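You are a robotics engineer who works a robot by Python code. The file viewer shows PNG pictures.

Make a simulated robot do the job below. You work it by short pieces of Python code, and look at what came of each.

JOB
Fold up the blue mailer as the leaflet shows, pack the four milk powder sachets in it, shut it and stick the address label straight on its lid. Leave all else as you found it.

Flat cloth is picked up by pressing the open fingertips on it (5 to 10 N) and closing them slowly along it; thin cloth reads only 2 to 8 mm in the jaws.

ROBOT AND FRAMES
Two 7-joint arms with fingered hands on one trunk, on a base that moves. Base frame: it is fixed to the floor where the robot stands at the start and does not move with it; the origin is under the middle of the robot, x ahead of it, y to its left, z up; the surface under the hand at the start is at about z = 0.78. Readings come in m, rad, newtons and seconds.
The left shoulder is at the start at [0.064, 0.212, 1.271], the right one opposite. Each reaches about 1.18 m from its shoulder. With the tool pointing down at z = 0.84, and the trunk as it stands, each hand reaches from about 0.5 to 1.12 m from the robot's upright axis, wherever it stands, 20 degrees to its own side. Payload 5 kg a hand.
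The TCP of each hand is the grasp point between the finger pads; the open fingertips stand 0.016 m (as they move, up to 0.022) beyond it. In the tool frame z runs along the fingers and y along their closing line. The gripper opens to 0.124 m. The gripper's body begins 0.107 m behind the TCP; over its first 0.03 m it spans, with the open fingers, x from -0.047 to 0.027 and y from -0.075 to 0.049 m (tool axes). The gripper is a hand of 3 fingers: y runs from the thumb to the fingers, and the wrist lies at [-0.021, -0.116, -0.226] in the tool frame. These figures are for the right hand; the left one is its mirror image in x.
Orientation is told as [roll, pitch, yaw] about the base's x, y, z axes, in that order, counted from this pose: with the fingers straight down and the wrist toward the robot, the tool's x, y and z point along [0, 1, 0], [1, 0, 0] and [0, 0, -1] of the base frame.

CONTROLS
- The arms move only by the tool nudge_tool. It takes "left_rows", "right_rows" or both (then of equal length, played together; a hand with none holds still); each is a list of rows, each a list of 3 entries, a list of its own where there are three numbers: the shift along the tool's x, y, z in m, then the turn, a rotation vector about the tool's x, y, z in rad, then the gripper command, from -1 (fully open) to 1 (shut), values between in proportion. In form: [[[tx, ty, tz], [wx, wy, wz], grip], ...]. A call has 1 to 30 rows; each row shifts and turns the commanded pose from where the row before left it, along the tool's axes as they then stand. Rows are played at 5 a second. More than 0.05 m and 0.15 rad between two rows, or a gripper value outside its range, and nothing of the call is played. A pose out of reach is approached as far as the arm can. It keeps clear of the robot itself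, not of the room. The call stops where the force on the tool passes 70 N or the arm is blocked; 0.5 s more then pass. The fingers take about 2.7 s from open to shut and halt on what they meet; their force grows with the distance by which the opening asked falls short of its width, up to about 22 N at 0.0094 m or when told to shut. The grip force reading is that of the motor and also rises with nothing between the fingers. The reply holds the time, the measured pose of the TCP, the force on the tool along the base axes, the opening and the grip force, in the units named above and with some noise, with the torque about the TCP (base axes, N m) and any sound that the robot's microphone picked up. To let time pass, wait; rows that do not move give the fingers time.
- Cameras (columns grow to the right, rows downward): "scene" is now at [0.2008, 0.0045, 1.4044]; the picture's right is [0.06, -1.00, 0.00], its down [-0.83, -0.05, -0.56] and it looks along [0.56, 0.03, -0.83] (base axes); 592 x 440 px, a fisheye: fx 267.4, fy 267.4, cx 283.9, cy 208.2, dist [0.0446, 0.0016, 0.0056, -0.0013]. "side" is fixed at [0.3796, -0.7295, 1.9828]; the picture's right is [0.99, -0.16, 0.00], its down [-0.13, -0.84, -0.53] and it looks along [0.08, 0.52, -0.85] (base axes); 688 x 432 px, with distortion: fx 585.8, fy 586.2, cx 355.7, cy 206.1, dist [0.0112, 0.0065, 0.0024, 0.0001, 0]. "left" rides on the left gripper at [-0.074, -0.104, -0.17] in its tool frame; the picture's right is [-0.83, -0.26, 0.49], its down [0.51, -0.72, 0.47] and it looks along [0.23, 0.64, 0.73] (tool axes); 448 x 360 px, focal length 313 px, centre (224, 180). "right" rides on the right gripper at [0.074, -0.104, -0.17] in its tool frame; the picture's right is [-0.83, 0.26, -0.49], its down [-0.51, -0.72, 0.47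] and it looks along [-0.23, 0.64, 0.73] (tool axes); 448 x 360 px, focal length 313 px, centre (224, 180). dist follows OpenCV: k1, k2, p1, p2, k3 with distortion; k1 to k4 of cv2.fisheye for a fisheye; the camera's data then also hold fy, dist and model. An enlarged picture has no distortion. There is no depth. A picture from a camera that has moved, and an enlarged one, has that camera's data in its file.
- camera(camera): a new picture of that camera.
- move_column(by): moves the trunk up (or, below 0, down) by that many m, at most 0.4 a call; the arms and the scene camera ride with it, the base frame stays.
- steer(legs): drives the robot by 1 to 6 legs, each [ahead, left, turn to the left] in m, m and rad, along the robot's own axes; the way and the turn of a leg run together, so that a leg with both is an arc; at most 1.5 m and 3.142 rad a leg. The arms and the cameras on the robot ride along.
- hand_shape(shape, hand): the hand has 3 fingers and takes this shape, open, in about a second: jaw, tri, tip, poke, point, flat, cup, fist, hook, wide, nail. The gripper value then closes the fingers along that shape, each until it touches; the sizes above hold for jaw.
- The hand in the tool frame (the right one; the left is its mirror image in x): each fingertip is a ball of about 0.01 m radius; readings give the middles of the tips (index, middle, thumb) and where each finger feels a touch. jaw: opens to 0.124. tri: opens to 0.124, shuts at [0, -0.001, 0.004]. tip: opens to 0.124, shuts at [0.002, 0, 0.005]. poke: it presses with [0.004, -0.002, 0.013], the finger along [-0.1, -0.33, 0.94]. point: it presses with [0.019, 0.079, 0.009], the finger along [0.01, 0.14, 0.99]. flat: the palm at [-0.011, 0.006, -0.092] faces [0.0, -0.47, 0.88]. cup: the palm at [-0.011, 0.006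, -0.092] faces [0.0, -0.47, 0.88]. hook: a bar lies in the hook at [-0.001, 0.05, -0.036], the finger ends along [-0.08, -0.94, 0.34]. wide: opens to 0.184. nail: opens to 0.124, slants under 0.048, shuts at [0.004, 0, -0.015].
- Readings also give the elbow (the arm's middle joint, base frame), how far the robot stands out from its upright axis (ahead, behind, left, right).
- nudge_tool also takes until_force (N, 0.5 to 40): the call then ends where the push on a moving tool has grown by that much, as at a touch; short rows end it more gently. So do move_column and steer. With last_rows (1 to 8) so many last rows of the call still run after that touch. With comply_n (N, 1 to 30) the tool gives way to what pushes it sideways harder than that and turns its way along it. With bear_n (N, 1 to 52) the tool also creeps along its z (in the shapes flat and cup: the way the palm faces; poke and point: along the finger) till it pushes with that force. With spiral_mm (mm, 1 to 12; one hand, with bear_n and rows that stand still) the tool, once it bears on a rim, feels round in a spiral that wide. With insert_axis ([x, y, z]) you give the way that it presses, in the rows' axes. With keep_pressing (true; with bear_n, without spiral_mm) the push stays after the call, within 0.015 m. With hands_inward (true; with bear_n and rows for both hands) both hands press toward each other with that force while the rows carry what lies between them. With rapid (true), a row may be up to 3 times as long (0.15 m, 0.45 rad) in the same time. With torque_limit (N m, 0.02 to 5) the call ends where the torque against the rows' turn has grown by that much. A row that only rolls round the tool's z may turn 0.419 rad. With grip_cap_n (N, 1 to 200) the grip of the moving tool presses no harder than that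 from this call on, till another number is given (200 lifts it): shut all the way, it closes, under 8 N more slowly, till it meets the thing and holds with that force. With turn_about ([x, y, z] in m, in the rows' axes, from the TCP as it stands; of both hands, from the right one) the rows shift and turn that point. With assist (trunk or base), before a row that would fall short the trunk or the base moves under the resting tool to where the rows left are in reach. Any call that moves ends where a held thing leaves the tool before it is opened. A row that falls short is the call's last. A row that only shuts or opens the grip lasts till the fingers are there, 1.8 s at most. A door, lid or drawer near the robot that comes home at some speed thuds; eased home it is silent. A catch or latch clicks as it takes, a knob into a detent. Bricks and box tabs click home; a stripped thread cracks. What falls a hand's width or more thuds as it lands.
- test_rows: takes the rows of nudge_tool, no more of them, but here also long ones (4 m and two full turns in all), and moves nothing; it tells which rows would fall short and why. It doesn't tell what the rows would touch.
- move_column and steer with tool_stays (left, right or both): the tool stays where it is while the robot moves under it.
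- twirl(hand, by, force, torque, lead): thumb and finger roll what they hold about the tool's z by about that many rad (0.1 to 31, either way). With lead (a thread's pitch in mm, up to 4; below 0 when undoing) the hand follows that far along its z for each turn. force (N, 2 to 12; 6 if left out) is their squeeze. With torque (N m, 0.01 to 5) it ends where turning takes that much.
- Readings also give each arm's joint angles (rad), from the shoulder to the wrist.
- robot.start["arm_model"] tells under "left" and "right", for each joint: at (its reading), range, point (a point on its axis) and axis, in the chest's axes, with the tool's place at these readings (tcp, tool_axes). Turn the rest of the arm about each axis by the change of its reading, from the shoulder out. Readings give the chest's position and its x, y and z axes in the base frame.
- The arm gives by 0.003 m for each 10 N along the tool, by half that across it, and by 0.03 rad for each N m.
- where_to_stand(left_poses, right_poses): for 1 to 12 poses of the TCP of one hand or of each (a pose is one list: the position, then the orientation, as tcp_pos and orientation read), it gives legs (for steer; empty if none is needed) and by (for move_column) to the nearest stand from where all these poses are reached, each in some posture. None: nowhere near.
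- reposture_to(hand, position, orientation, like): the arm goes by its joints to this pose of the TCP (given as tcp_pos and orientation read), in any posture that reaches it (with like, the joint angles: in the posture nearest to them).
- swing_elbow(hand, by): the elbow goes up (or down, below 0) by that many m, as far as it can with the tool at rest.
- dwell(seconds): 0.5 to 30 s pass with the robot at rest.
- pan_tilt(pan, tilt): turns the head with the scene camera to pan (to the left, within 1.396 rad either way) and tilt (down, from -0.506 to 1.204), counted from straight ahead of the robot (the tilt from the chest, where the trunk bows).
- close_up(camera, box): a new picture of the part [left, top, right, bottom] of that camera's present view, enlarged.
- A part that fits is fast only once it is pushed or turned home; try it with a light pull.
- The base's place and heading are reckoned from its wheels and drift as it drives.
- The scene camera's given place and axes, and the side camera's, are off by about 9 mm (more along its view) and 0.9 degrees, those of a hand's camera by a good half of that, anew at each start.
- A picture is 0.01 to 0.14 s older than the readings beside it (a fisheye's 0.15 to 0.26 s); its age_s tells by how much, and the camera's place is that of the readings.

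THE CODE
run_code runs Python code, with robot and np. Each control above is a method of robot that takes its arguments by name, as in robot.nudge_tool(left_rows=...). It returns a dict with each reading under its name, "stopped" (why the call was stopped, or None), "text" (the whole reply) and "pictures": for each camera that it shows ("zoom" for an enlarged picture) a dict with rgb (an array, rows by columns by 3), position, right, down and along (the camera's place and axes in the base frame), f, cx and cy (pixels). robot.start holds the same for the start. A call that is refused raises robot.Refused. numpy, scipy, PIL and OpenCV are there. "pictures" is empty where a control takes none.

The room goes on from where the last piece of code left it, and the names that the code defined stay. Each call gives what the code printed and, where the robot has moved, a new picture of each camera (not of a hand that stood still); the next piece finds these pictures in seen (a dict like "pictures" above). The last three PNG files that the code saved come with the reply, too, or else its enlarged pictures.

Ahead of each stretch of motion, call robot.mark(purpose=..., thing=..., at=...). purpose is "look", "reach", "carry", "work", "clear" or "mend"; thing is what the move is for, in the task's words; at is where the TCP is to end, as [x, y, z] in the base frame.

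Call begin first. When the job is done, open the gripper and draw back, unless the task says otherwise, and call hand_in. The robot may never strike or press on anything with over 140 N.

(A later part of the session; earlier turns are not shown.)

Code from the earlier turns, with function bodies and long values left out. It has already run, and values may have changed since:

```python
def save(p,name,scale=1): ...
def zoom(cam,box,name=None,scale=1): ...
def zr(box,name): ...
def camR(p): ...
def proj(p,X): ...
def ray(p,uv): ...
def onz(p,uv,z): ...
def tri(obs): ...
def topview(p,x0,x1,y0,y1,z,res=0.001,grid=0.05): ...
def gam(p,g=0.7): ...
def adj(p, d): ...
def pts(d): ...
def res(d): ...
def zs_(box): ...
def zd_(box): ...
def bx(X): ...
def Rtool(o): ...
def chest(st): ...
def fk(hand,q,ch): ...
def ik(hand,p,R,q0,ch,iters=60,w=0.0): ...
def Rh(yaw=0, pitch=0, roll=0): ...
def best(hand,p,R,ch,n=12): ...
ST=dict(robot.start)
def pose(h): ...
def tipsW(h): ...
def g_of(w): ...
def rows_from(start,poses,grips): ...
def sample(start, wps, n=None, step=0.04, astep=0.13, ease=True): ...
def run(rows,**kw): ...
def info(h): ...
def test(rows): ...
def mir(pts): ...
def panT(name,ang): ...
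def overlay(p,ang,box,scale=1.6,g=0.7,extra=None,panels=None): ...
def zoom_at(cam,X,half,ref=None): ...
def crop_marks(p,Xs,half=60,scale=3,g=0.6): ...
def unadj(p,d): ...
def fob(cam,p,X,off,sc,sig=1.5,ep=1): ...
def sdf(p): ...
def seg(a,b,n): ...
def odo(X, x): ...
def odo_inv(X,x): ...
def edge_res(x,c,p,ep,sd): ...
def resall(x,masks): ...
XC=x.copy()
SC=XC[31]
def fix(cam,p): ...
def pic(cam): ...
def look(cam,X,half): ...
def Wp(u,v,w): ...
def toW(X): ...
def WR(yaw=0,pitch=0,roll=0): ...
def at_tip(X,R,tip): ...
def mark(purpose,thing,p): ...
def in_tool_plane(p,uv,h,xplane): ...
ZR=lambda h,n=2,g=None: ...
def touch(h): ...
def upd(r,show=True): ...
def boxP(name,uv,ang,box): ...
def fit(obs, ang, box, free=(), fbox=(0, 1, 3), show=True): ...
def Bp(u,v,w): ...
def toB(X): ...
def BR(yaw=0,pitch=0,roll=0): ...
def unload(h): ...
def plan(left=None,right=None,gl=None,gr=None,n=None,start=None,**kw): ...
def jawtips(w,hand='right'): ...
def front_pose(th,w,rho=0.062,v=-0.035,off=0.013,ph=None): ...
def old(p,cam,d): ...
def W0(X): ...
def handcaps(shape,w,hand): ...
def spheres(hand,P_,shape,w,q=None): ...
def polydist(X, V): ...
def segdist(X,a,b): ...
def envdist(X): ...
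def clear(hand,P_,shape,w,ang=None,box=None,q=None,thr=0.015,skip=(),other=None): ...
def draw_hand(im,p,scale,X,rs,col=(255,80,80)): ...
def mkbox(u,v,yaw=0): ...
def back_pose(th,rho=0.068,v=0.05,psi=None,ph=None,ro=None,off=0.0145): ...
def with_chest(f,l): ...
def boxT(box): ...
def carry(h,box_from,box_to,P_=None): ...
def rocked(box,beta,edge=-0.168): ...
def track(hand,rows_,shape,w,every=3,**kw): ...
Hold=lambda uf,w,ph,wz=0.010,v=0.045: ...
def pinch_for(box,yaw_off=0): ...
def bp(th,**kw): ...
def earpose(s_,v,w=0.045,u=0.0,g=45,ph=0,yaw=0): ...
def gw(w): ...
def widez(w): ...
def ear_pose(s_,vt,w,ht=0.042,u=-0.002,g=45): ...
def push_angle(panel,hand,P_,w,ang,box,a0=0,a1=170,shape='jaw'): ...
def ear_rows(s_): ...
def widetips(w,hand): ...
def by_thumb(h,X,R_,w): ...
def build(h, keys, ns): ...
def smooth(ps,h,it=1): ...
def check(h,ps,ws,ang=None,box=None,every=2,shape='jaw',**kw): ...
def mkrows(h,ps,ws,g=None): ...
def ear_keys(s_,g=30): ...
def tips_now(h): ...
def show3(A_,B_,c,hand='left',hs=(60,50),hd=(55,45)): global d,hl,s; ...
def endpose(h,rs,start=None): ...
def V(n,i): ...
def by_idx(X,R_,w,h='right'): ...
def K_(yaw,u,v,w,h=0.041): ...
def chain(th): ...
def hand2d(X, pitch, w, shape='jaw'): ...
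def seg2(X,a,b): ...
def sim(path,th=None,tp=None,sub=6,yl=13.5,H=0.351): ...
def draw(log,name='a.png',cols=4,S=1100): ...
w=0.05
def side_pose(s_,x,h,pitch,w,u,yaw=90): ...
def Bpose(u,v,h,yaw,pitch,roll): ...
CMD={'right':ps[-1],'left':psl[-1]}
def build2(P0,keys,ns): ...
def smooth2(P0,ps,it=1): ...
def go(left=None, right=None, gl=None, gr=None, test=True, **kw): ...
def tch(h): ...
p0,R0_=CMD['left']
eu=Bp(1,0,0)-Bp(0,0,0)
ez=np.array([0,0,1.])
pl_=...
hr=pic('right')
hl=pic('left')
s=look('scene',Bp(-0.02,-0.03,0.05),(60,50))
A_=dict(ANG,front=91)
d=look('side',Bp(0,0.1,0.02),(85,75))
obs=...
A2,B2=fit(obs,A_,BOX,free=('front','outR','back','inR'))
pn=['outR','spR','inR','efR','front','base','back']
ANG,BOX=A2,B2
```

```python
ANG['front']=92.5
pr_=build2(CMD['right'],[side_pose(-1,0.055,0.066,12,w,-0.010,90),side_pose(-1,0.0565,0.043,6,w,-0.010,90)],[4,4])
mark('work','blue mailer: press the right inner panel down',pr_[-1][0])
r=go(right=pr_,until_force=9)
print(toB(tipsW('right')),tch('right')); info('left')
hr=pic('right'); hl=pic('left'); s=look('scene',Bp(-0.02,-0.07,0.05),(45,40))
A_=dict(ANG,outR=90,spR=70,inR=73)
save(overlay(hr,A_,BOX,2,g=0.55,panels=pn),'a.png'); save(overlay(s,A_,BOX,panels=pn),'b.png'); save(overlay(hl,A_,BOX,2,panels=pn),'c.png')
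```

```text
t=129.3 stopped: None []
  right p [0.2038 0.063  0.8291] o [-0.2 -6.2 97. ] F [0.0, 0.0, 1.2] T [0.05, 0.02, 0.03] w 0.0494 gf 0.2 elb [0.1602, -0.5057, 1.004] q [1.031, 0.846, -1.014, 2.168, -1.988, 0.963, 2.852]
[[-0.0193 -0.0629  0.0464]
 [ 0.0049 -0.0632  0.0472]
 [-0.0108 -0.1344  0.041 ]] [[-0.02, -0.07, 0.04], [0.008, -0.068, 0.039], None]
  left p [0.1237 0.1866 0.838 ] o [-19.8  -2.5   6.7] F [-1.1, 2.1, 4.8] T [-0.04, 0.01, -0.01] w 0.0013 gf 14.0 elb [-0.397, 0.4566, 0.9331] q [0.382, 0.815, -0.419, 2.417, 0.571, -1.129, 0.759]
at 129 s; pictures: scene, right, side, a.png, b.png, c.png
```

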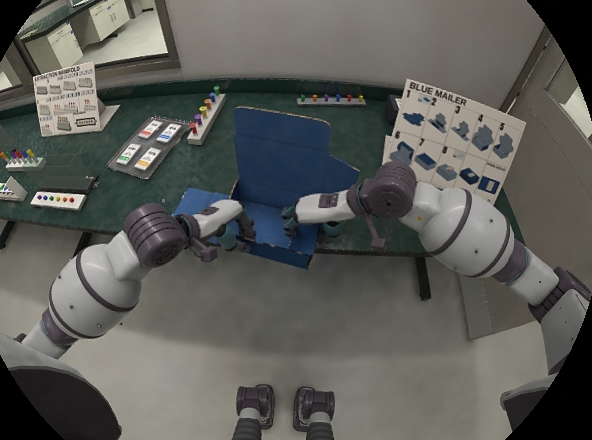

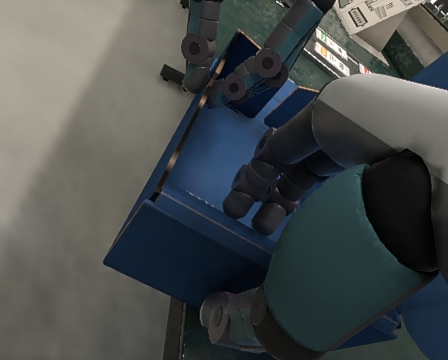

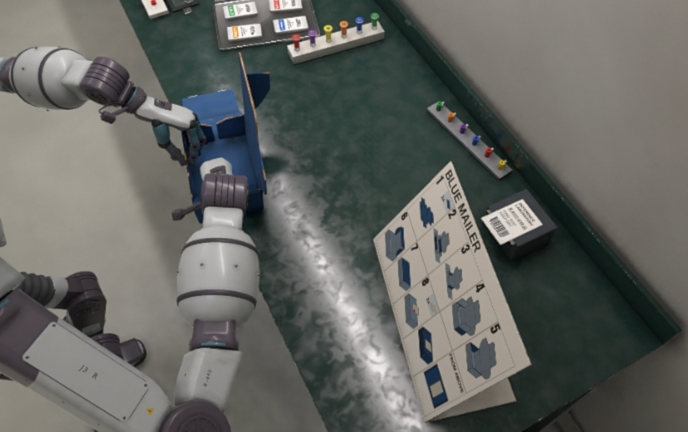

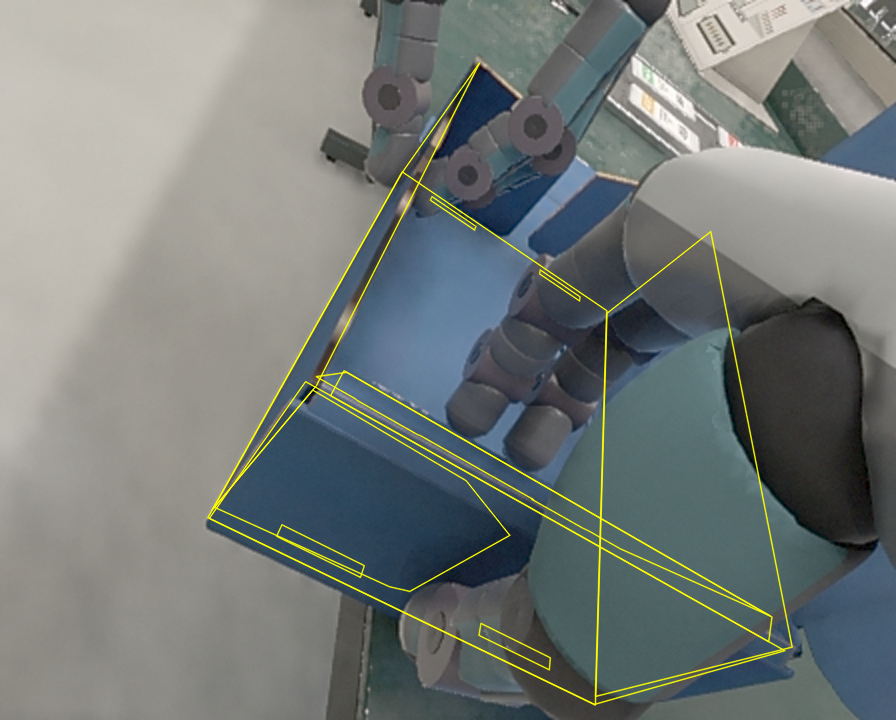

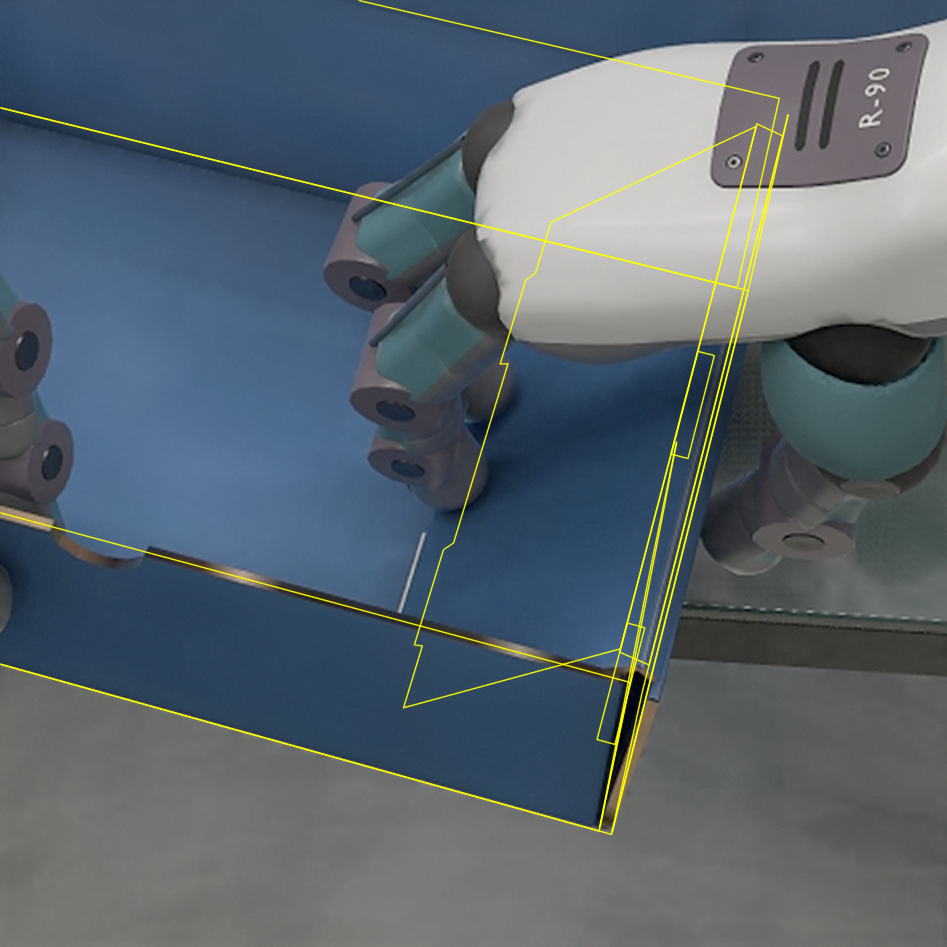

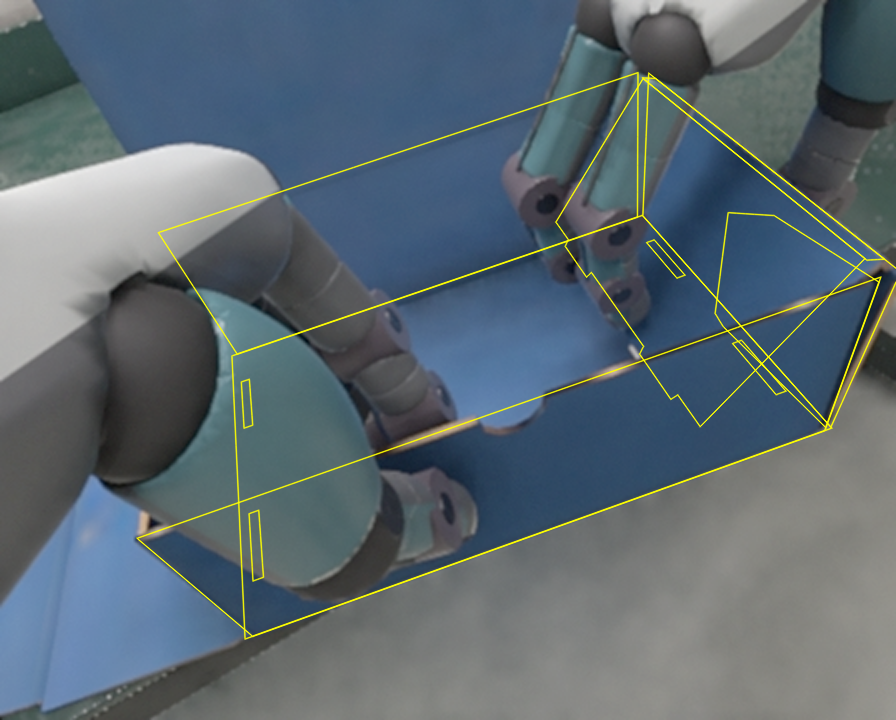

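```python
p0,R0_=CMD['right']; print(toB(p0))
Pf=(Bp(-0.010,-0.121+0.0035,0.034),BR(90,3,0))
pr_=[]; wsr=np.linspace(0.05,0.01,11)[1:]
for i,f in enumerate(np.linspace(0,1,11)[1:]):
    b0,b1=toB(p0),toB(Pf[0]); g_=np.clip((f-0.2)/0.8,0,1)
    pr_.append((Bp(b0[0],b0[1]+(b1[1]-b0[1])*f,b0[2]+(b1[2]-b0[2])*g_),BR(90,6-3*f,0)))
pr_+=[pr_[-1]]; gr=[gw(x) for x in wsr]+[1.0]
mark('work','blue mailer: squeeze the right wall till its tabs click',pr_[-1][0])
r=go(right=pr_,gr=gr)
print(r['text'][-400:])
print(toB(tipsW('right')),tch('right')); info('left')
```

```text
[-0.01   -0.1001  0.0458]
t=132.0 stopped: None []
  right p [0.2053 0.0444 0.8166] o [-0.2 -3.3 96.8] F [1.9, -5.9, 6.0] T [-0.01, -0.01, -0.07] w 0.016 gf 21.9 elb [0.1589, -0.5127, 1.0106] q [1.03, 0.862, -1.021, 2.168, -2.004, 1.0, 2.857]
ght_elbow: [0.1589, -0.5127, 1.0106]
right joints allow a turn about the tool's z of: [0.698, -6.283]
trunk travel left (down, up): [-0.465, 0.099]
robot x, y, heading: [-0.285, -0.0873, 0.356]
stands out: [0.558, 0.26, 0.641, 0.645]
chest position: [-0.2413, -0.0714, 1.2811]
chest axes: [[0.8568, 0.3144, -0.4087], [-0.3443, 0.9389, 0.0002], [0.3837, 0.1405, 0.9127]]
head pan, tilt: [0.058, 0.979]
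[[-0.0182 -0.1052  0.0337]
 [ 0.0032 -0.1036  0.0334]
 [-0.0117 -0.1282  0.0343]] [[-0.019, -0.113, 0.034], [0.005, -0.112, 0.034], [-0.012, -0.121, 0.034]]
  left p [0.1236 0.1867 0.8379] o [-19.7  -2.5   6.8] F [-1.6, 2.5, 3.9] T [0.0, -0.01, -0.04] w 0.0013 gf 14.4 elb [-0.3971, 0.4579, 0.9314] q [0.382, 0.815, -0.419, 2.417, 0.571, -1.127, 0.757]
at 132 s; pictures: scene, right, side
```

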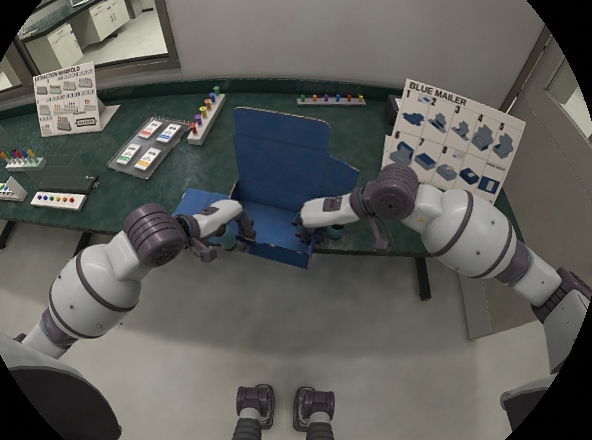

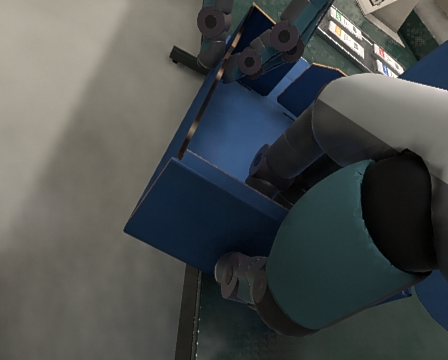

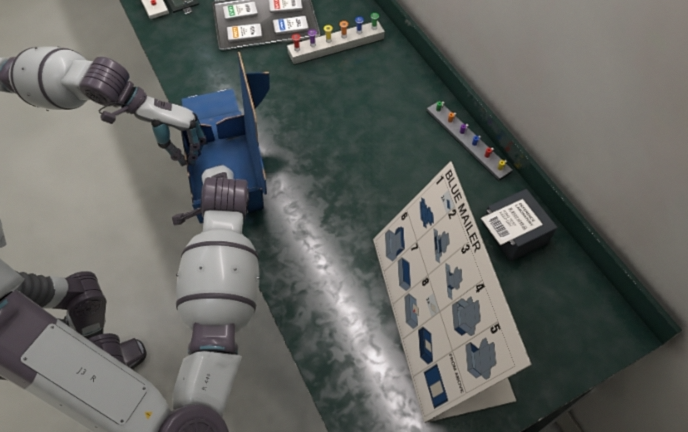

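```python
print(r['text']); print([k for k in r.keys()])
s=look('scene',Bp(0,-0.11,0.03),(30,30)); zl=fix('left',zoom('left',[280,20,448,220]))
A_=dict(ANG,outR=90,spR=90,inR=90)
save(gam(s,0.55),'a.png',1.6); save(gam(zl,0.55),'b.png',2)
```

```text
clock: 132.0
left_tcp_pos: [0.1236, 0.1867, 0.8379]
left_orientation: [-0.344, -0.043, 0.119]
left_ft_force: [-1.6, 2.5, 3.9]
left_wrist_torque: [0.0, -0.01, -0.04]
left_width: 0.0013
left_finger_force: 14.4
left_shape: wide
left_fingertips: [[-0.0083, 0.0067, 0.0044], [0.0154, 0.006, 0.0054], [-0.0011, -0.0123, 0.003]]
left_touch: [[-0.0085, -0.0005, 0.0039], [0.0154, -0.0018, 0.0034], [0.0005, -0.0044, 0.0029]]
left_joint angles: [0.382, 0.815, -0.419, 2.417, 0.571, -1.127, 0.757]
left_elbow: [-0.3971, 0.4579, 0.9314]
right_tcp_pos: [0.2053, 0.0444, 0.8166]
right_orientation: [-0.003, -0.057, 1.69]
right_ft_force: [1.9, -5.9, 6.0]
right_wrist_torque: [-0.01, -0.01, -0.07]
right_width: 0.016
right_finger_force: 21.9
right_shape: wide
right_fingertips: [[0.0068, 0.0121, 0.0026], [-0.0146, 0.0138, 0.003], [0.0002, -0.0108, 0.0007]]
right_touch: [[0.0076, 0.0044, 0.0021], [-0.0162, 0.0058, 0.0016], [0.0003, -0.004, 0.0013]]
right_joint angles: [1.03, 0.862, -1.021, 2.168, -2.004, 1.0, 2.857]
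right_elbow: [0.1589, -0.5127, 1.0106]
right joints allow a turn about the tool's z of: [0.698, -6.283]
trunk travel left (down, up): [-0.465, 0.099]
robot x, y, heading: [-0.285, -0.0873, 0.356]
stands out: [0.558, 0.26, 0.641, 0.645]
chest position: [-0.2413, -0.0714, 1.2811]
chest axes: [[0.8568, 0.3144, -0.4087], [-0.3443, 0.9389, 0.0002], [0.3837, 0.1405, 0.9127]]
head pan, tilt: [0.058, 0.979]
['stopped', 'text', 'clock', 'left_tcp_pos', 'left_orientation', 'left_ft_force', 'left_wrist_torque', 'left_width', 'left_finger_force', 'left_shape', 'left_fingertips', 'left_touch', 'left_joint angles', 'left_elbow', 'right_tcp_pos', 'right_orientation', 'right_ft_force', 'right_wrist_torque', 'right_width', 'right_finger_force', 'right_shape', 'right_fingertips', 'right_touch', 'right_joint angles', 'right_elbow', "right joints allow a turn about the tool's z of", 'trunk travel left (down, up)', 'robot x, y, heading', 'stands out', 'chest position', 'chest axes', 'head pan, tilt', 'pictures']
at 132 s; pictures: a.png, b.png
```

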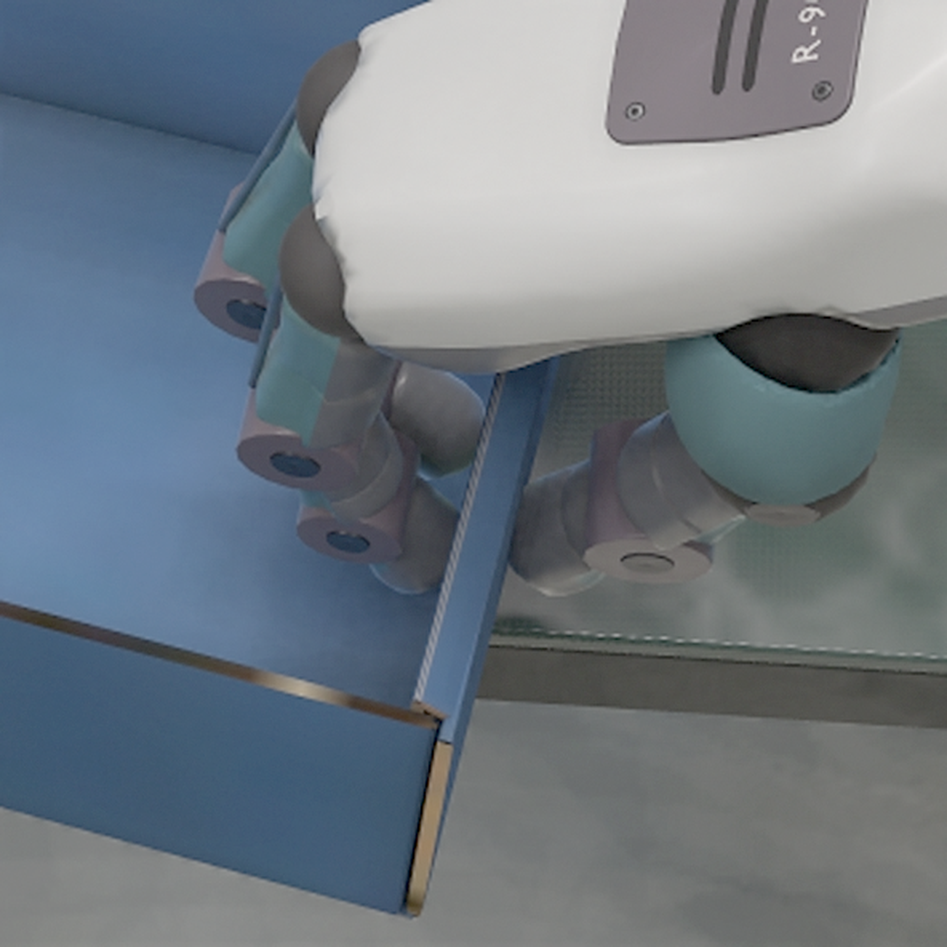

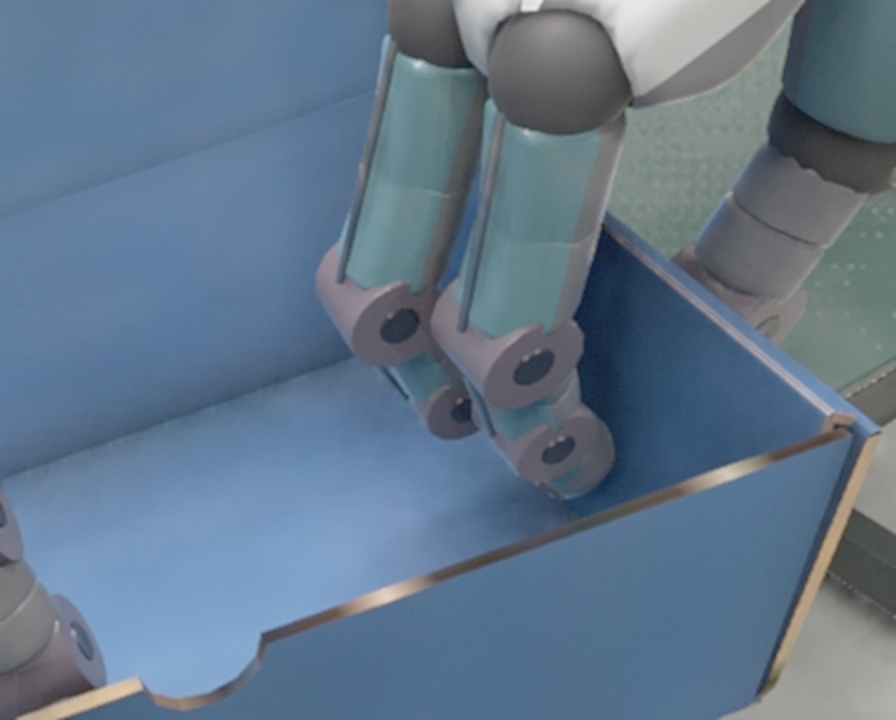

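```python
r=upd(robot.dwell(seconds=0.5)); info('right'); info('left'); print(tch('right'))
s=look('scene',Bp(-0.07,-0.117,0.07),(12,12)); zl=fix('left',zoom('left',[400,110,448,165])); z=fix('right',zoom('right',[140,120,230,200]))
save(gam(s,0.55),'a.png',1.4); save(gam(zl,0.55),'b.png',1.6); save(gam(z,0.5),'c.png',1.6)
```

```text
t=132.5 stopped: None []
  right p [0.2056 0.0445 0.8168] o [-0.2 -3.3 96.8] F [1.3, -5.8, 5.6] T [-0.04, 0.0, -0.04] w 0.0152 gf 22.2 elb [0.1589, -0.5127, 1.0106] q [1.03, 0.862, -1.019, 2.169, -2.004, 0.998, 2.857]
  left p [0.1236 0.1867 0.8379] o [-19.7  -2.5   6.8] F [-1.6, 3.5, 4.0] T [0.01, 0.03, -0.03] w 0.0013 gf 14.3 elb [-0.3971, 0.4579, 0.9314] q [0.382, 0.815, -0.419, 2.417, 0.571, -1.127, 0.757]
[[-0.02, -0.113, 0.033], [0.005, -0.111, 0.034], [-0.011, -0.122, 0.034]]
at 132 s; pictures: scene, side, a.png, b.png, c.png
```

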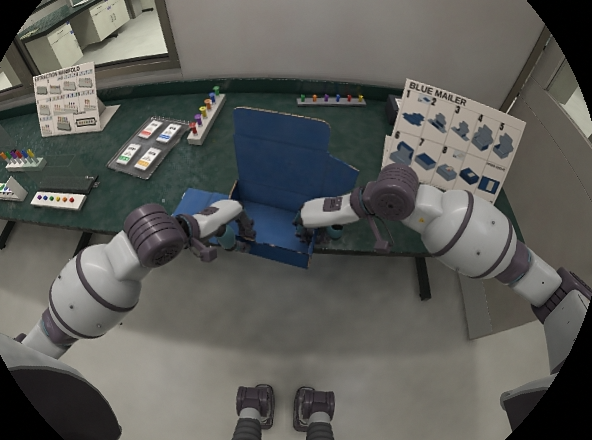

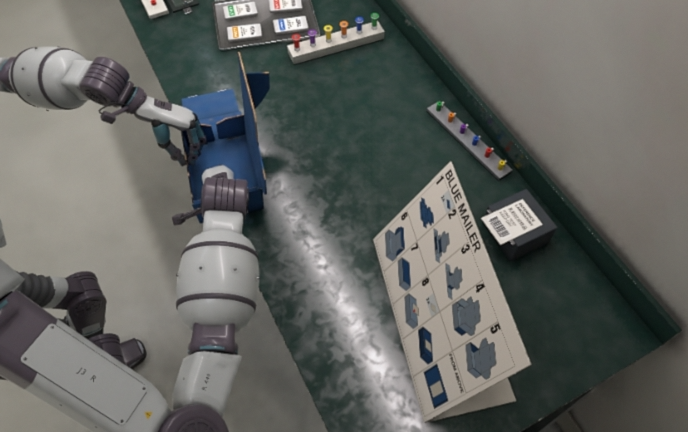

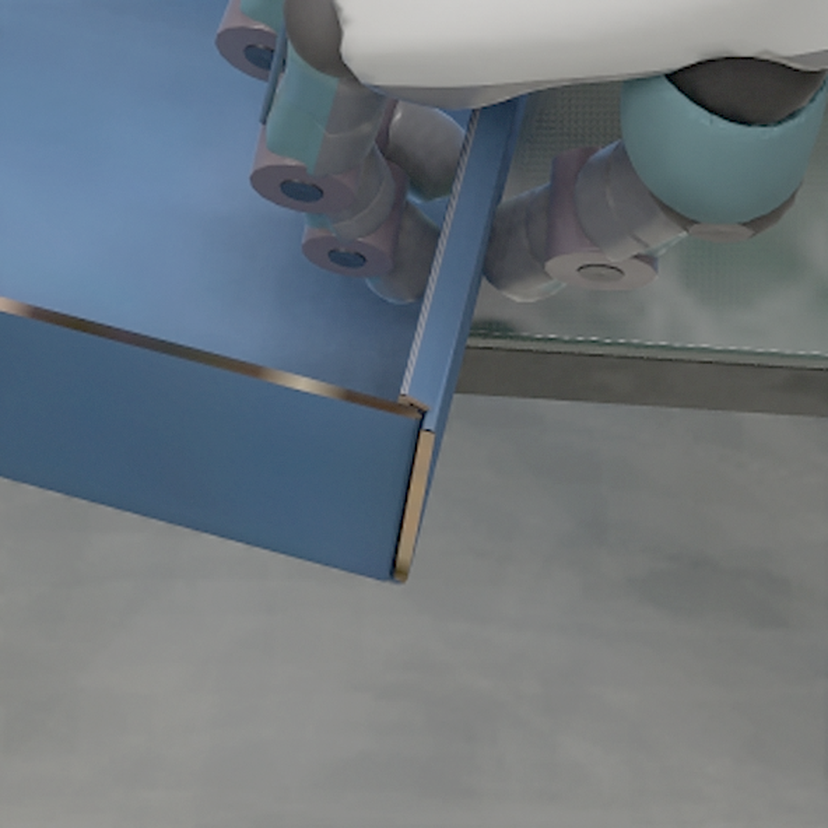

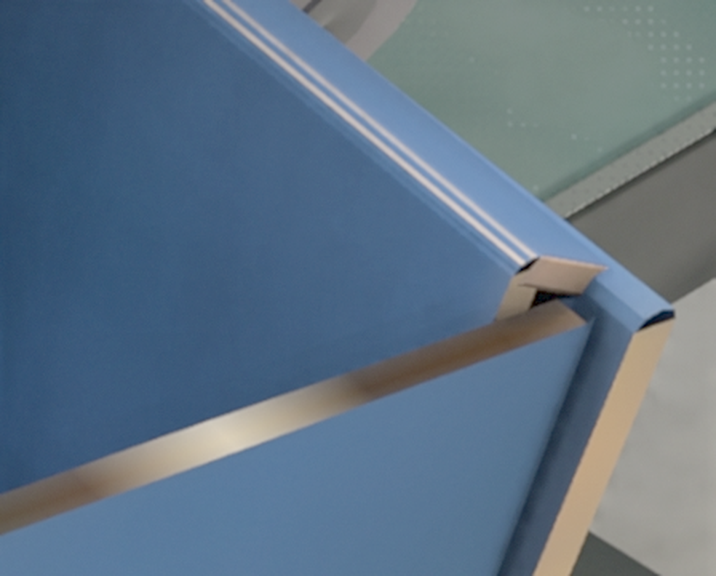

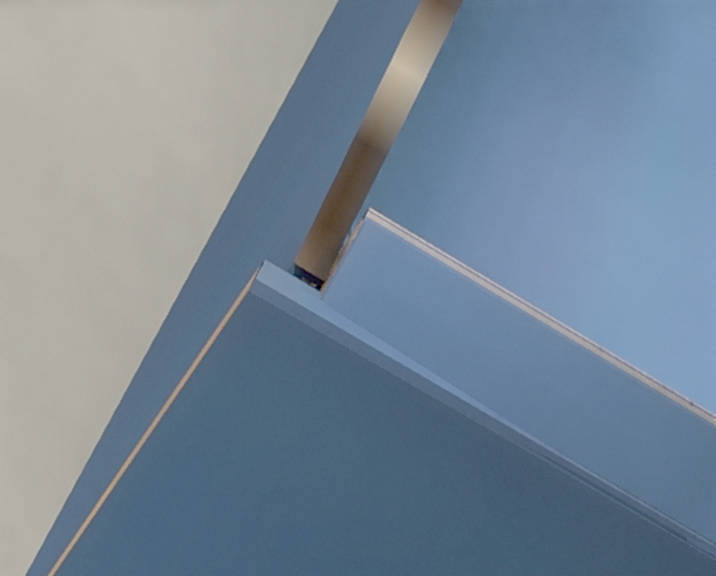

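```python
X0=Bp(-0.0716,-0.118,0.085)
for p_,sc,dv in ((zl,1.6,(69,10)),(s,1.4,(23,11)),(z,1.6,(-43,76))):
    a=proj(p_,X0); J=np.c_[(proj(p_,X0+Bp(0,-0.001,0)-Bp(0,0,0))-a),(proj(p_,X0+[0,0,-0.001])-a)]*sc
    x=np.linalg.solve(J,dv); print(J.round(1).tolist(),x.round(2),np.degrees(np.arctan2(x[1],x[0])).round(0),np.linalg.cond(J).round(1))
print(toW(Bp(-0.055,-0.115,0)),toW(Bp(-0.01,-0.115,0)))
```

```text
[[15.9, -5.3], [-5.6, 13.1]] [5.36 3.03] 29.0 2.3
[[5.2, -0.4], [1.4, 2.2]] [4.62 2.09] 24.0 2.4
[[-4.6, -6.5], [9.8, 8.4]] [5.17 3.01] 30.0 8.9
[-0.2043 -0.0431  0.    ] [-0.1605 -0.0533  0.    ]
at 132 s; pictures: none, as the robot has not moved
```

```python
ANG.update(outR=90,spR=61,inR=119,efR=90,ebR=90)
print('robot in W',toW(np.r_[ST['robot x, y, heading'][:2],0.78]))
PT={'left':np.array([-0.019,0.079,0.009]),'right':np.array([0.019,0.079,0.009])}
_hc=handcaps
def handcaps(shape,w,hand):
    if shape!='point': return _hc(shape,w,hand)
    sx=-1 if hand=='left' else 1; m=np.array([sx,1,1])
    C_=[c for c in _hc('jaw',0.0,hand) if not c[0].startswith(('idx','mid','th'))]
    C_+=[('idx0',np.array([0.019,0.0775,-0.001])*m,np.array([0.012,0.056,-0.1])*m,0.0115),('fist',np.array([-0.016,0.04,-0.05])*m,np.array([0,-0.03,-0.05])*m,0.03)]
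    return C_
BOX0=BOX.copy()
for vc in (0.05,0.02,-0.01,-0.04):
    Bt=mkbox(-0.118,vc,12); Pr=carry('right',BOX0,Bt); qr,e=ik('right',*Pr,ST['right_joint angles'],chest(ST))
    rr=rows_from(CMD['right'],sample(CMD['right'],[Pr]),[1]*30)
    print(vc,'right e%.3f'%e,qr.round(2),robot.test_rows(right_rows=rr)['text'][:60].replace('\n',' '))
    BOX=Bt; oth=spheres('right',Pr,'jaw',0.009,qr)
    for yw,pt in ((0,0),(-30,5),(-45,10)):
        Pl=at_tip(Bp(-0.058,-0.115,0.088),BR(yw,pt,0),PT['left']); ql,e=ik('left',*Pl,ST['left_joint angles'],chest(ST)); print('    press',yw,pt,'e%.3f'%e,ql.round(2),clear('left',Pl,'point',0,ANG,BOX,ql,other=oth))
    ql=ST['left_joint angles']
    for c,u in ((( -0.13,-0.074,62,w),-0.045),((-0.008,0.125,52,w),-0.015),((0.0565,0.043,6,w),-0.01)):
        Pl=side_pose(1,*c,u); ql,e=ik('left',*Pl,ql,chest(ST)); print('    strip e%.3f'%e,ql.round(2),clear('left',Pl,'jaw',w,ANG,BOX,ql,skip=('outL','spL','inL','efL','ebL')))
    BOX=BOX0
```

```text
robot in W [-0.6681 -0.0103 -0.001 ]
0.05 right e0.000 [ 1.21  0.78 -1.09  1.9  -1.57  1.15  2.23] every row is in reach right fingertips at the last pose, as 
    press 0 0 e0.000 [ 0.43 -0.05 -0.82  2.38 -0.62 -1.96  0.64] ['front/idx0 11', 'efR/idx0 8', 'outR/idx0 3', 'spR/idx0 -3', 'inR/idx0 -2', 'OTHER/idx0 20']
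    press -30 5 e0.000 [ 0.67  0.44 -0.9   2.49  0.01 -1.7   0.72] ['front/idx0 11', 'efR/idx0 8', 'outR/idx0 4', 'spR/idx0 -3', 'inR/idx0 -2', 'OTHER/fist 16']
    press -45 10 e0.000 [ 0.63  0.6  -0.81  2.48  0.21 -1.38  0.54] ['front/idx0 11', 'efR/idx0 9', 'outR/idx0 4', 'spR/idx0 -3', 'inR/idx0 -3', 'OTHER/fist 9']
    strip e0.000 [ 0.62  1.06 -1.03  1.31  0.01  1.38  0.66] []
    strip e0.000 [ 0.79  1.3  -0.99  1.92 -0.05  0.81  0.96] []
    strip e0.000 [ 1.57  1.16 -1.64  2.13 -1.55  0.6   2.54] []
0.02 right e0.000 [ 1.2   0.83 -1.07  1.9  -1.53  1.16  2.18] every row is in reach right fingertips at the last pose, as 
    press 0 0 e0.000 [ 0.43 -0.1  -0.85  2.32 -0.67 -1.95  0.65] ['front/idx0 11', 'efR/idx0 8', 'outR/idx0 3', 'spR/idx0 -3', 'inR/idx0 -2', 'OTHER/idx0 20']
    press -30 5 e0.000 [ 0.69  0.37 -0.95  2.45 -0.03 -1.73  0.73] ['front/idx0 11', 'efR/idx0 8', 'outR/idx0 4', 'spR/idx0 -3', 'inR/idx0 -2', 'OTHER/fist 16']
    press -45 10 e0.000 [ 0.66  0.53 -0.87  2.46  0.16 -1.42  0.55] ['front/idx0 11', 'efR/idx0 9', 'outR/idx0 4', 'spR/idx0 -3', 'inR/idx0 -3', 'OTHER/fist 9']
    strip e0.000 [ 0.64  1.06 -1.08  1.36  0.03  1.32  0.63] []
    strip e0.000 [ 0.85  1.27 -1.05  1.96 -0.05  0.75  0.95] []
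    strip e0.000 [ 1.8   1.09 -1.91  2.14 -1.61  0.48  2.67] []
-0.01 right e0.000 [ 1.19  0.88 -1.06  1.9  -1.49  1.16  2.13] every row is in reach right fingertips at the last pose, as 
    press 0 0 e0.000 [ 0.44 -0.15 -0.89  2.27 -0.7  -1.95  0.67] ['front/idx0 11', 'efR/idx0 8', 'outR/idx0 3', 'spR/idx0 -3', 'inR/idx0 -2', 'OTHER/idx0 20']
    press -30 5 e0.000 [ 0.72  0.31 -0.99  2.41 -0.07 -1.76  0.74] ['front/idx0 11', 'efR/idx0 8', 'outR/idx0 4', 'spR/idx0 -3', 'inR/idx0 -2', 'OTHER/fist 16']
    press -45 10 e0.000 [ 0.69  0.46 -0.91  2.43  0.12 -1.46  0.56] ['front/idx0 11', 'efR/idx0 9', 'outR/idx0 4', 'spR/idx0 -3', 'inR/idx0 -3', 'OTHER/fist 9']
    strip e0.000 [ 0.67  1.05 -1.13  1.41  0.05  1.26  0.6 ] []
    strip e0.000 [ 0.91  1.24 -1.12  1.99 -0.04  0.68  0.94] []
    strip e0.000 [ 2.22  0.85 -2.45  2.14 -1.68  0.15  2.94] []
-0.04 right e0.000 [ 1.18  0.93 -1.05  1.89 -1.45  1.16  2.07] every row is in reach right fingertips at the last pose, as 
    press 0 0 e0.000 [ 0.46 -0.18 -0.93  2.21 -0.72 -1.96  0.71] ['front/idx0 11', 'efR/idx0 8', 'outR/idx0 3', 'spR/idx0 -3', 'inR/idx0 -2', 'OTHER/idx0 20']
    press -30 5 e0.000 [ 0.74  0.25 -1.03  2.37 -0.1  -1.78  0.75] ['front/idx0 11', 'efR/idx0 8', 'outR/idx0 4', 'spR/idx0 -3', 'inR/idx0 -2', 'OTHER/fist 16']
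    press -45 10 e0.000 [ 0.71  0.39 -0.96  2.4   0.07 -1.49  0.57] ['front/idx0 11', 'efR/idx0 9', 'outR/idx0 4', 'spR/idx0 -3', 'inR/idx0 -3', 'OTHER/fist 9']
    strip e0.000 [ 0.7   1.04 -1.18  1.45  0.07  1.2   0.58] []
    strip e0.000 [ 0.97  1.21 -1.18  2.01 -0.03  0.62  0.93] []
    strip e0.000 [ 1.92  0.94 -2.06  2.14 -1.81  0.4   2.98] []
at 132 s; pictures: scene, side
```

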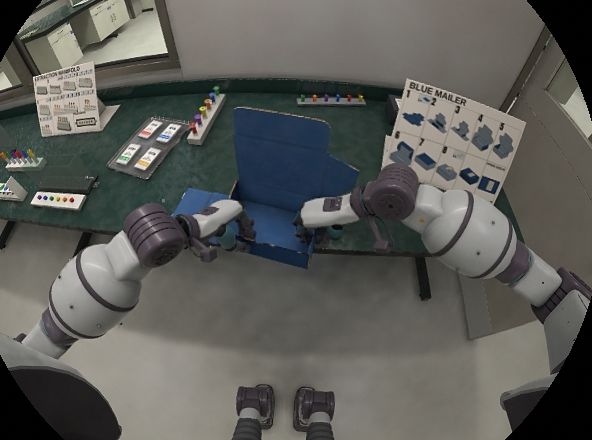

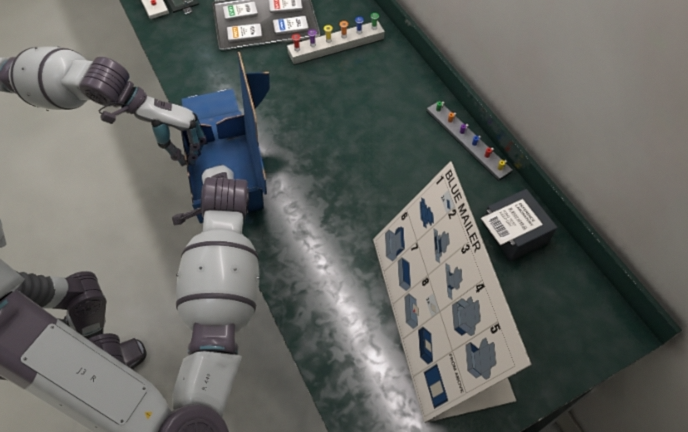

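```python
Bt=mkbox(-0.118,0.04,12); Pm=pose('right'); Pm=(Pm[0]+[0,0,0.0003],Pm[1])
Pr=carry('right',BOX0,Bt,Pm); qr,e=ik('right',*Pr,ST['right_joint angles'],chest(ST)); oth=spheres('right',Pr,'jaw',0.009,qr)
BOX=Bt
for o_ in ((-12,8,-10),(-15,5,-15),(-5,10,-15),(-20,5,-8)):
    Pl=at_tip(Bp(-0.058,-0.115,0.088),BR(*o_),PT['left']); ql,e=ik('left',*Pl,ST['left_joint angles'],chest(ST)); print('    press',o_,'e%.3f'%e,ql.round(2),clear('left',Pl,'point',0,ANG,BOX,ql,other=oth)[-2:])
Rpl=BR(-12,5,-13); Ppre=at_tip(Bp(-0.075,-0.09,0.135),Rpl,PT['left'])
BOX=BOX0
n0,n1=5,9
pl_=[CMD['left']]*2+smooth2(CMD['left'],build2(CMD['left'],[(Bp(-0.078,0.045,0.125),BR(0,0,-20)),Ppre],[3,n1]))
fs=(1-np.cos(np.linspace(0,np.pi,n1+1)[1:]))/2
pr_=build2(CMD['right'],[Pm],[2])+[Pm]*3+[carry('right',BOX0,BOX0+(Bt-BOX0)*f,Pm) for f in fs]
ql,qr=ST['left_joint angles'],ST['right_joint angles']
for i,(a,b) in enumerate(zip(pl_,pr_)):
    ql,e=ik('left',*a,ql,chest(ST)); qr,e2=ik('right',*b,qr,chest(ST)); bx=BOX0+(Bt-BOX0)*(fs[i-n0] if i>=n0 else 0)
    print(i,'e%.3f'%e,ql[3].round(2),clear('left',a,'jaw',0.04,ANG,bx,ql,other=spheres('right',b,'jaw',0.009,qr)))
```

```text
press (-12, 8, -10) e0.000 [ 0.51  0.3  -0.91  2.47 -0.31 -1.69  0.94] ['inR/idx0 -3', 'OTHER/idx0 23']
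    press (-15, 5, -15) e0.000 [ 0.51  0.35 -0.83  2.49 -0.12 -1.63  0.95] ['inR/idx0 -3', 'OTHER/idx0 18']
    press (-5, 10, -15) e0.000 [ 0.41  0.24 -0.91  2.45 -0.46 -1.63  1.03] ['inR/idx0 -3', 'OTHER/idx0 26']
    press (-20, 5, -8) e0.000 [ 0.59  0.37 -0.88  2.48 -0.09 -1.7   0.87] ['inR/idx0 -2', 'OTHER/idx0 19']
0 e0.000 2.41 ['front/th0 11']
1 e0.000 2.41 ['front/th0 11']
2 e0.000 2.44 ['front/th0 14']
3 e0.000 2.47 []
4 e0.001 2.49 []
5 e0.012 2.49 []
6 e0.022 2.49 []
7 e0.031 2.49 []
8 e0.038 2.49 []
9 e0.043 2.49 []
10 e0.046 2.49 []
11 e0.047 2.49 []
12 e0.045 2.49 []
13 e0.040 2.49 []
at 132 s; pictures: none, as the robot has not moved
```

```python
BOX=Bt
for o_ in ((0,0,-10),(-8,-4,-10),(5,3,-12),(0,-6,-18),(10,5,-15),(0,0,0),(-15,-8,-15)):
    out=[]
    for X in (Bp(-0.06,-0.11,0.11),Bp(-0.058,-0.115,0.088)):
        Pl=at_tip(X,BR(*o_),PT['left']); ql,e=ik('left',*Pl,ST['left_joint angles'],chest(ST)); out.append('e%.3f'%e+str(ql.round(2)))
    print(o_,out,clear('left',Pl,'point',0,ANG,BOX,ql,other=oth)[-1:])
BOX=BOX0
```

```text
(0, 0, -10) ['e0.000[ 0.55  0.12 -0.88  2.46 -0.36 -1.99  0.96]', 'e0.000[ 0.61  0.2  -0.94  2.42 -0.29 -1.96  1.09]'] ['OTHER/idx0 19']
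(-8, -4, -10) ['e0.000[ 0.58  0.14 -0.77  2.48 -0.14 -1.99  0.85]', 'e0.000[ 0.67  0.27 -0.88  2.44 -0.04 -1.94  1.04]'] ['OTHER/idx0 13']
(5, 3, -12) ['e0.000[ 0.59  0.16 -0.98  2.44 -0.43 -1.99  1.12]', 'e0.000[ 0.54  0.16 -0.97  2.4  -0.45 -1.92  1.12]'] ['OTHER/idx0 23']
(0, -6, -18) ['e0.000[ 0.63  0.24 -0.83  2.49 -0.04 -1.94  1.17]', 'e0.000[ 0.58  0.25 -0.83  2.46 -0.07 -1.87  1.16]'] ['OTHER/idx0 12']
(10, 5, -15) ['e0.000[ 0.52  0.12 -0.99  2.42 -0.57 -1.94  1.17]', 'e0.000[ 0.47  0.12 -0.97  2.38 -0.59 -1.86  1.17]'] ['OTHER/idx0 26']
(0, 0, 0) ['e0.000[ 0.42 -0.12 -0.81  2.39 -0.68 -1.98  0.57]', 'e0.000[ 0.43 -0.07 -0.83  2.36 -0.64 -1.96  0.65]'] ['OTHER/idx0 20']
(-15, -8, -15) ['e0.000[ 0.72  0.35 -0.77  2.48  0.28 -1.88  1.03]', 'e0.000[ 0.68  0.35 -0.78  2.45  0.24 -1.82  1.01]'] ['OTHER/idx0 5']
at 132 s; pictures: none, as the robot has not moved
```

```python
print(XC)
Pl=at_tip(Bp(-0.06,-0.11,0.11),BR(-20,8,-5),PT['left'])
print(robot.start.get('chest position'),robot.start.get('chest axes'),robot.start.get('trunk travel left (down, up)'))
```

```text
[-0.0071 -0.0006  0.0026 -0.0016 -0.0007 -0.0007  0.0058  0.0012 -0.0006  0.0099  0.006  -0.0081  0.002   0.0051  0.0032  0.0017  0.0015  0.0054 -0.0053
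 -0.0017  0.0088  0.0016  0.0031  0.0045  0.3395  0.1507  0.7828  0.347   0.0002 -0.0009  0.0044  1.0089]
[0.0462, 0.0003, 1.2796] [[0.9108, 0.0, -0.4129], [0.0, 1.0, 0.0], [0.4129, 0.0, 0.9108]] [-0.463, 0.101]
at 132 s; pictures: none, as the robot has not moved
```

```python
mark('clear','blue mailer: front wall',CMD['left'][0]+[0,0,0.08])
r=go(left=[CMD['left']]*2,right=build2(CMD['right'],[Pm],[2]),gl=gw(0.036))
r=upd(robot.move_column(by=0.08,tool_stays='right')); info('left'); info('right'); print(ST['chest position'],ST['chest axes'],ST['trunk travel left (down, up)'],ST['head pan, tilt'])
CMD={h:pose(h) for h in ('left','right')}
print(toB(CMD['left'][0]),toB(CMD['right'][0]),tch('right'))
```

```text
t=133.4 stopped: None []
  left p [0.126  0.1861 0.8369] o [-19.8  -2.4   6.8] F [1.1, 0.8, -0.2] T [0.0, -0.01, -0.02] w 0.0074 gf 0.2 elb [-0.3973, 0.4584, 0.9325] q [0.382, 0.813, -0.421, 2.416, 0.567, -1.127, 0.759]
  right p [0.2046 0.0457 0.8188] o [-0.1 -3.3 96.8] F [1.0, -0.5, 1.5] T [-0.01, -0.02, -0.03] w 0.0116 gf 22.3 elb [0.1589, -0.5127, 1.0106] q [1.03, 0.862, -1.019, 2.173, -2.005, 1.002, 2.861]
t=135.4 stopped: None []
  left p [0.1255 0.1858 0.915 ] o [-19.9  -2.9   6.8] F [-0.2, 0.0, 0.3] T [0.03, 0.03, 0.01] w 0.0369 gf 0.1 elb [-0.4065, 0.4363, 1.011] q [0.227, 0.766, -0.438, 2.313, 0.6, -1.112, 0.7]
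  right p [0.2029 0.0461 0.8191] o [ 0.1 -3.4 96.9] F [3.2, -0.2, 8.4] T [-0.02, 0.0, -0.03] w 0.0115 gf 21.9 elb [0.1254, -0.5045, 1.0871] q [0.833, 0.808, -1.152, 1.946, -1.97, 0.848, 2.716]
[-0.2846, -0.0849, 1.3664] [[0.9214, 0.338, -0.1916], [-0.3443, 0.9389, 0.0001], [0.18, 0.0659, 0.9815]] [-0.545, 0.019] [0.058, 0.979]
[-0.0731  0.0327  0.134 ] [-0.0136 -0.1155  0.0381] [[-0.021, -0.11, 0.034], [0.003, -0.11, 0.036], [-0.013, -0.12, 0.034]]
at 135 s; pictures: scene, right, left, side
```

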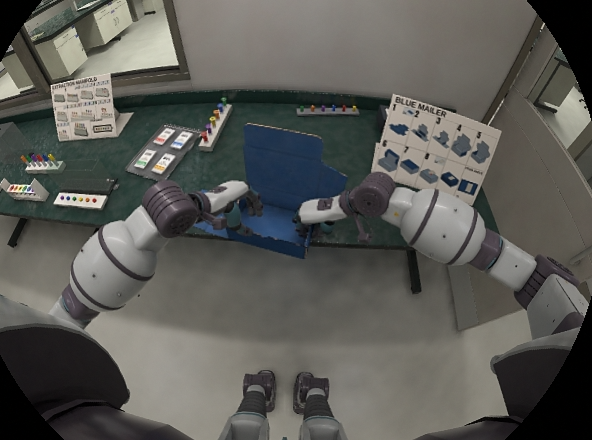

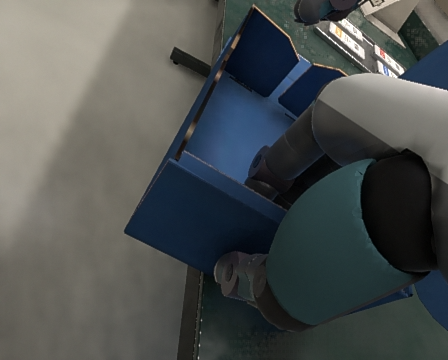

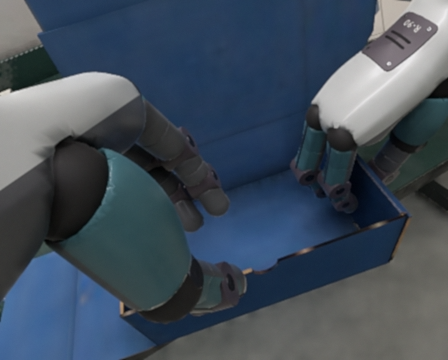

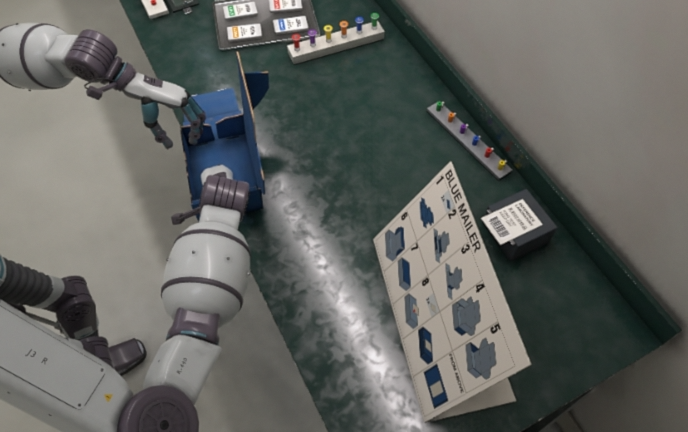

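```python
BOX0=BOX.copy(); BOX0[:2]+= (Bp(-0.0016,0.0018,0)-Bp(0,0,0))[:2]
Pm=(CMD['right'][0]+[0,0,0.0022],CMD['right'][1])
Pr=carry('right',BOX0,Bt,Pm); qr,e=ik('right',*Pr,ST['right_joint angles'],chest(ST)); oth=spheres('right',Pr,'jaw',0.009,qr)
BOX=Bt; Rpl=BR(-15,8,-6)
Ppre=at_tip(Bp(-0.064,-0.108,0.115),Rpl,PT['left']); Pl=at_tip(Bp(-0.058,-0.115,0.088),Rpl,PT['left'])
for P_ in (Ppre,Pl):
    ql,e=ik('left',*P_,ST['left_joint angles'],chest(ST)); print('e%.3f'%e,ql.round(2),clear('left',P_,'point',0,ANG,BOX,ql,other=oth)[-2:])
BOX=BOX0; n1=9
fs=np.r_[0,(1-np.cos(np.linspace(0,np.pi,n1+1)[1:]))/2]
pr_=[carry('right',BOX0,BOX0+(Bt-BOX0)*f,Pm) for f in fs]
pl_=sample(CMD['left'],[Ppre],n=len(fs))
ql,qr=ST['left_joint angles'],ST['right_joint angles']; ok=True
for i,(a,b) in enumerate(zip(pl_,pr_)):
    ql,e=ik('left',*a,ql,chest(ST)); qr,e2=ik('right',*b,qr,chest(ST)); bx=BOX0+(Bt-BOX0)*fs[i]
    c_=clear('left',a,'jaw',0.04,ANG,bx,ql,other=spheres('right',b,'jaw',0.009,qr)); print(i,'e%.3f'%e,ql[3].round(2),c_); ok&=(e<1e-3 and not c_)
if ok:
    mark('carry','blue mailer: turn it so that the right wall is on the bench',pr_[-1][0])
    r=go(left=pl_,right=pr_)
    if r: BOX=Bt.copy(); print(tch('right'))
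```

```text
e0.000 [ 0.26  0.33 -0.86  2.33 -0.27 -1.53  0.87] ['OTHER/idx0 22']
e0.000 [ 0.23  0.32 -0.85  2.27 -0.29 -1.46  0.88] ['inR/idx0 -3', 'OTHER/idx0 24']
0 e0.000 2.33 []
1 e0.000 2.35 []
2 e0.000 2.36 []
3 e0.000 2.37 ['OTHER/idx1 32']
4 e0.000 2.37 ['OTHER/idx1 26']
5 e0.000 2.37 ['OTHER/idx1 24']
6 e0.000 2.37 ['OTHER/idx2 27']
7 e0.000 2.35 ['OTHER/mid2 27']
8 e0.000 2.34 ['OTHER/mid2 28']
9 e0.000 2.33 ['OTHER/mid2 30']
at 135 s; pictures: none, as the robot has not moved
```

```python
mark('carry','blue mailer: turn it so that the right wall is on the bench',pr_[-1][0])
r=go(left=pl_,right=pr_)
if r: BOX=Bt.copy(); print(tch('right'))
hl=pic('left'); s=look('scene',Bp(0,0.05,0.04),(85,60)); d=look('side',Bp(0,0.06,0.04),(120,100))
ANG['front']=92
save(overlay(hl,ANG,BOX,2),'a.png'); save(overlay(s,ANG,BOX),'b.png'); save(overlay(d,ANG,BOX),'c.png')
```

```text
t=138.6 stopped: None []
  left p [0.1363 0.0184 0.893 ] o [-6.2 -7.5 18.2] F [0.1, 0.5, -0.3] T [0.0, 0.02, 0.0] w 0.0369 gf 0.2 elb [-0.3343, 0.2516, 0.9035] q [0.251, 0.316, -0.841, 2.33, -0.269, -1.534, 0.857]
  right p [0.2678 0.044  0.819 ] o [ -0.1  -3.4 121.7] F [-0.2, 0.0, -0.4] T [-0.07, 0.0, -0.01] w 0.0106 gf 21.7 elb [0.1688, -0.4524, 1.0984] q [0.972, 0.717, -1.155, 1.665, -1.534, 1.091, 2.033]
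[[-0.02, -0.112, 0.034], [0.005, -0.112, 0.036], [-0.011, -0.122, 0.035]]
at 139 s; pictures: scene, right, left, side, a.png, b.png, c.png
```

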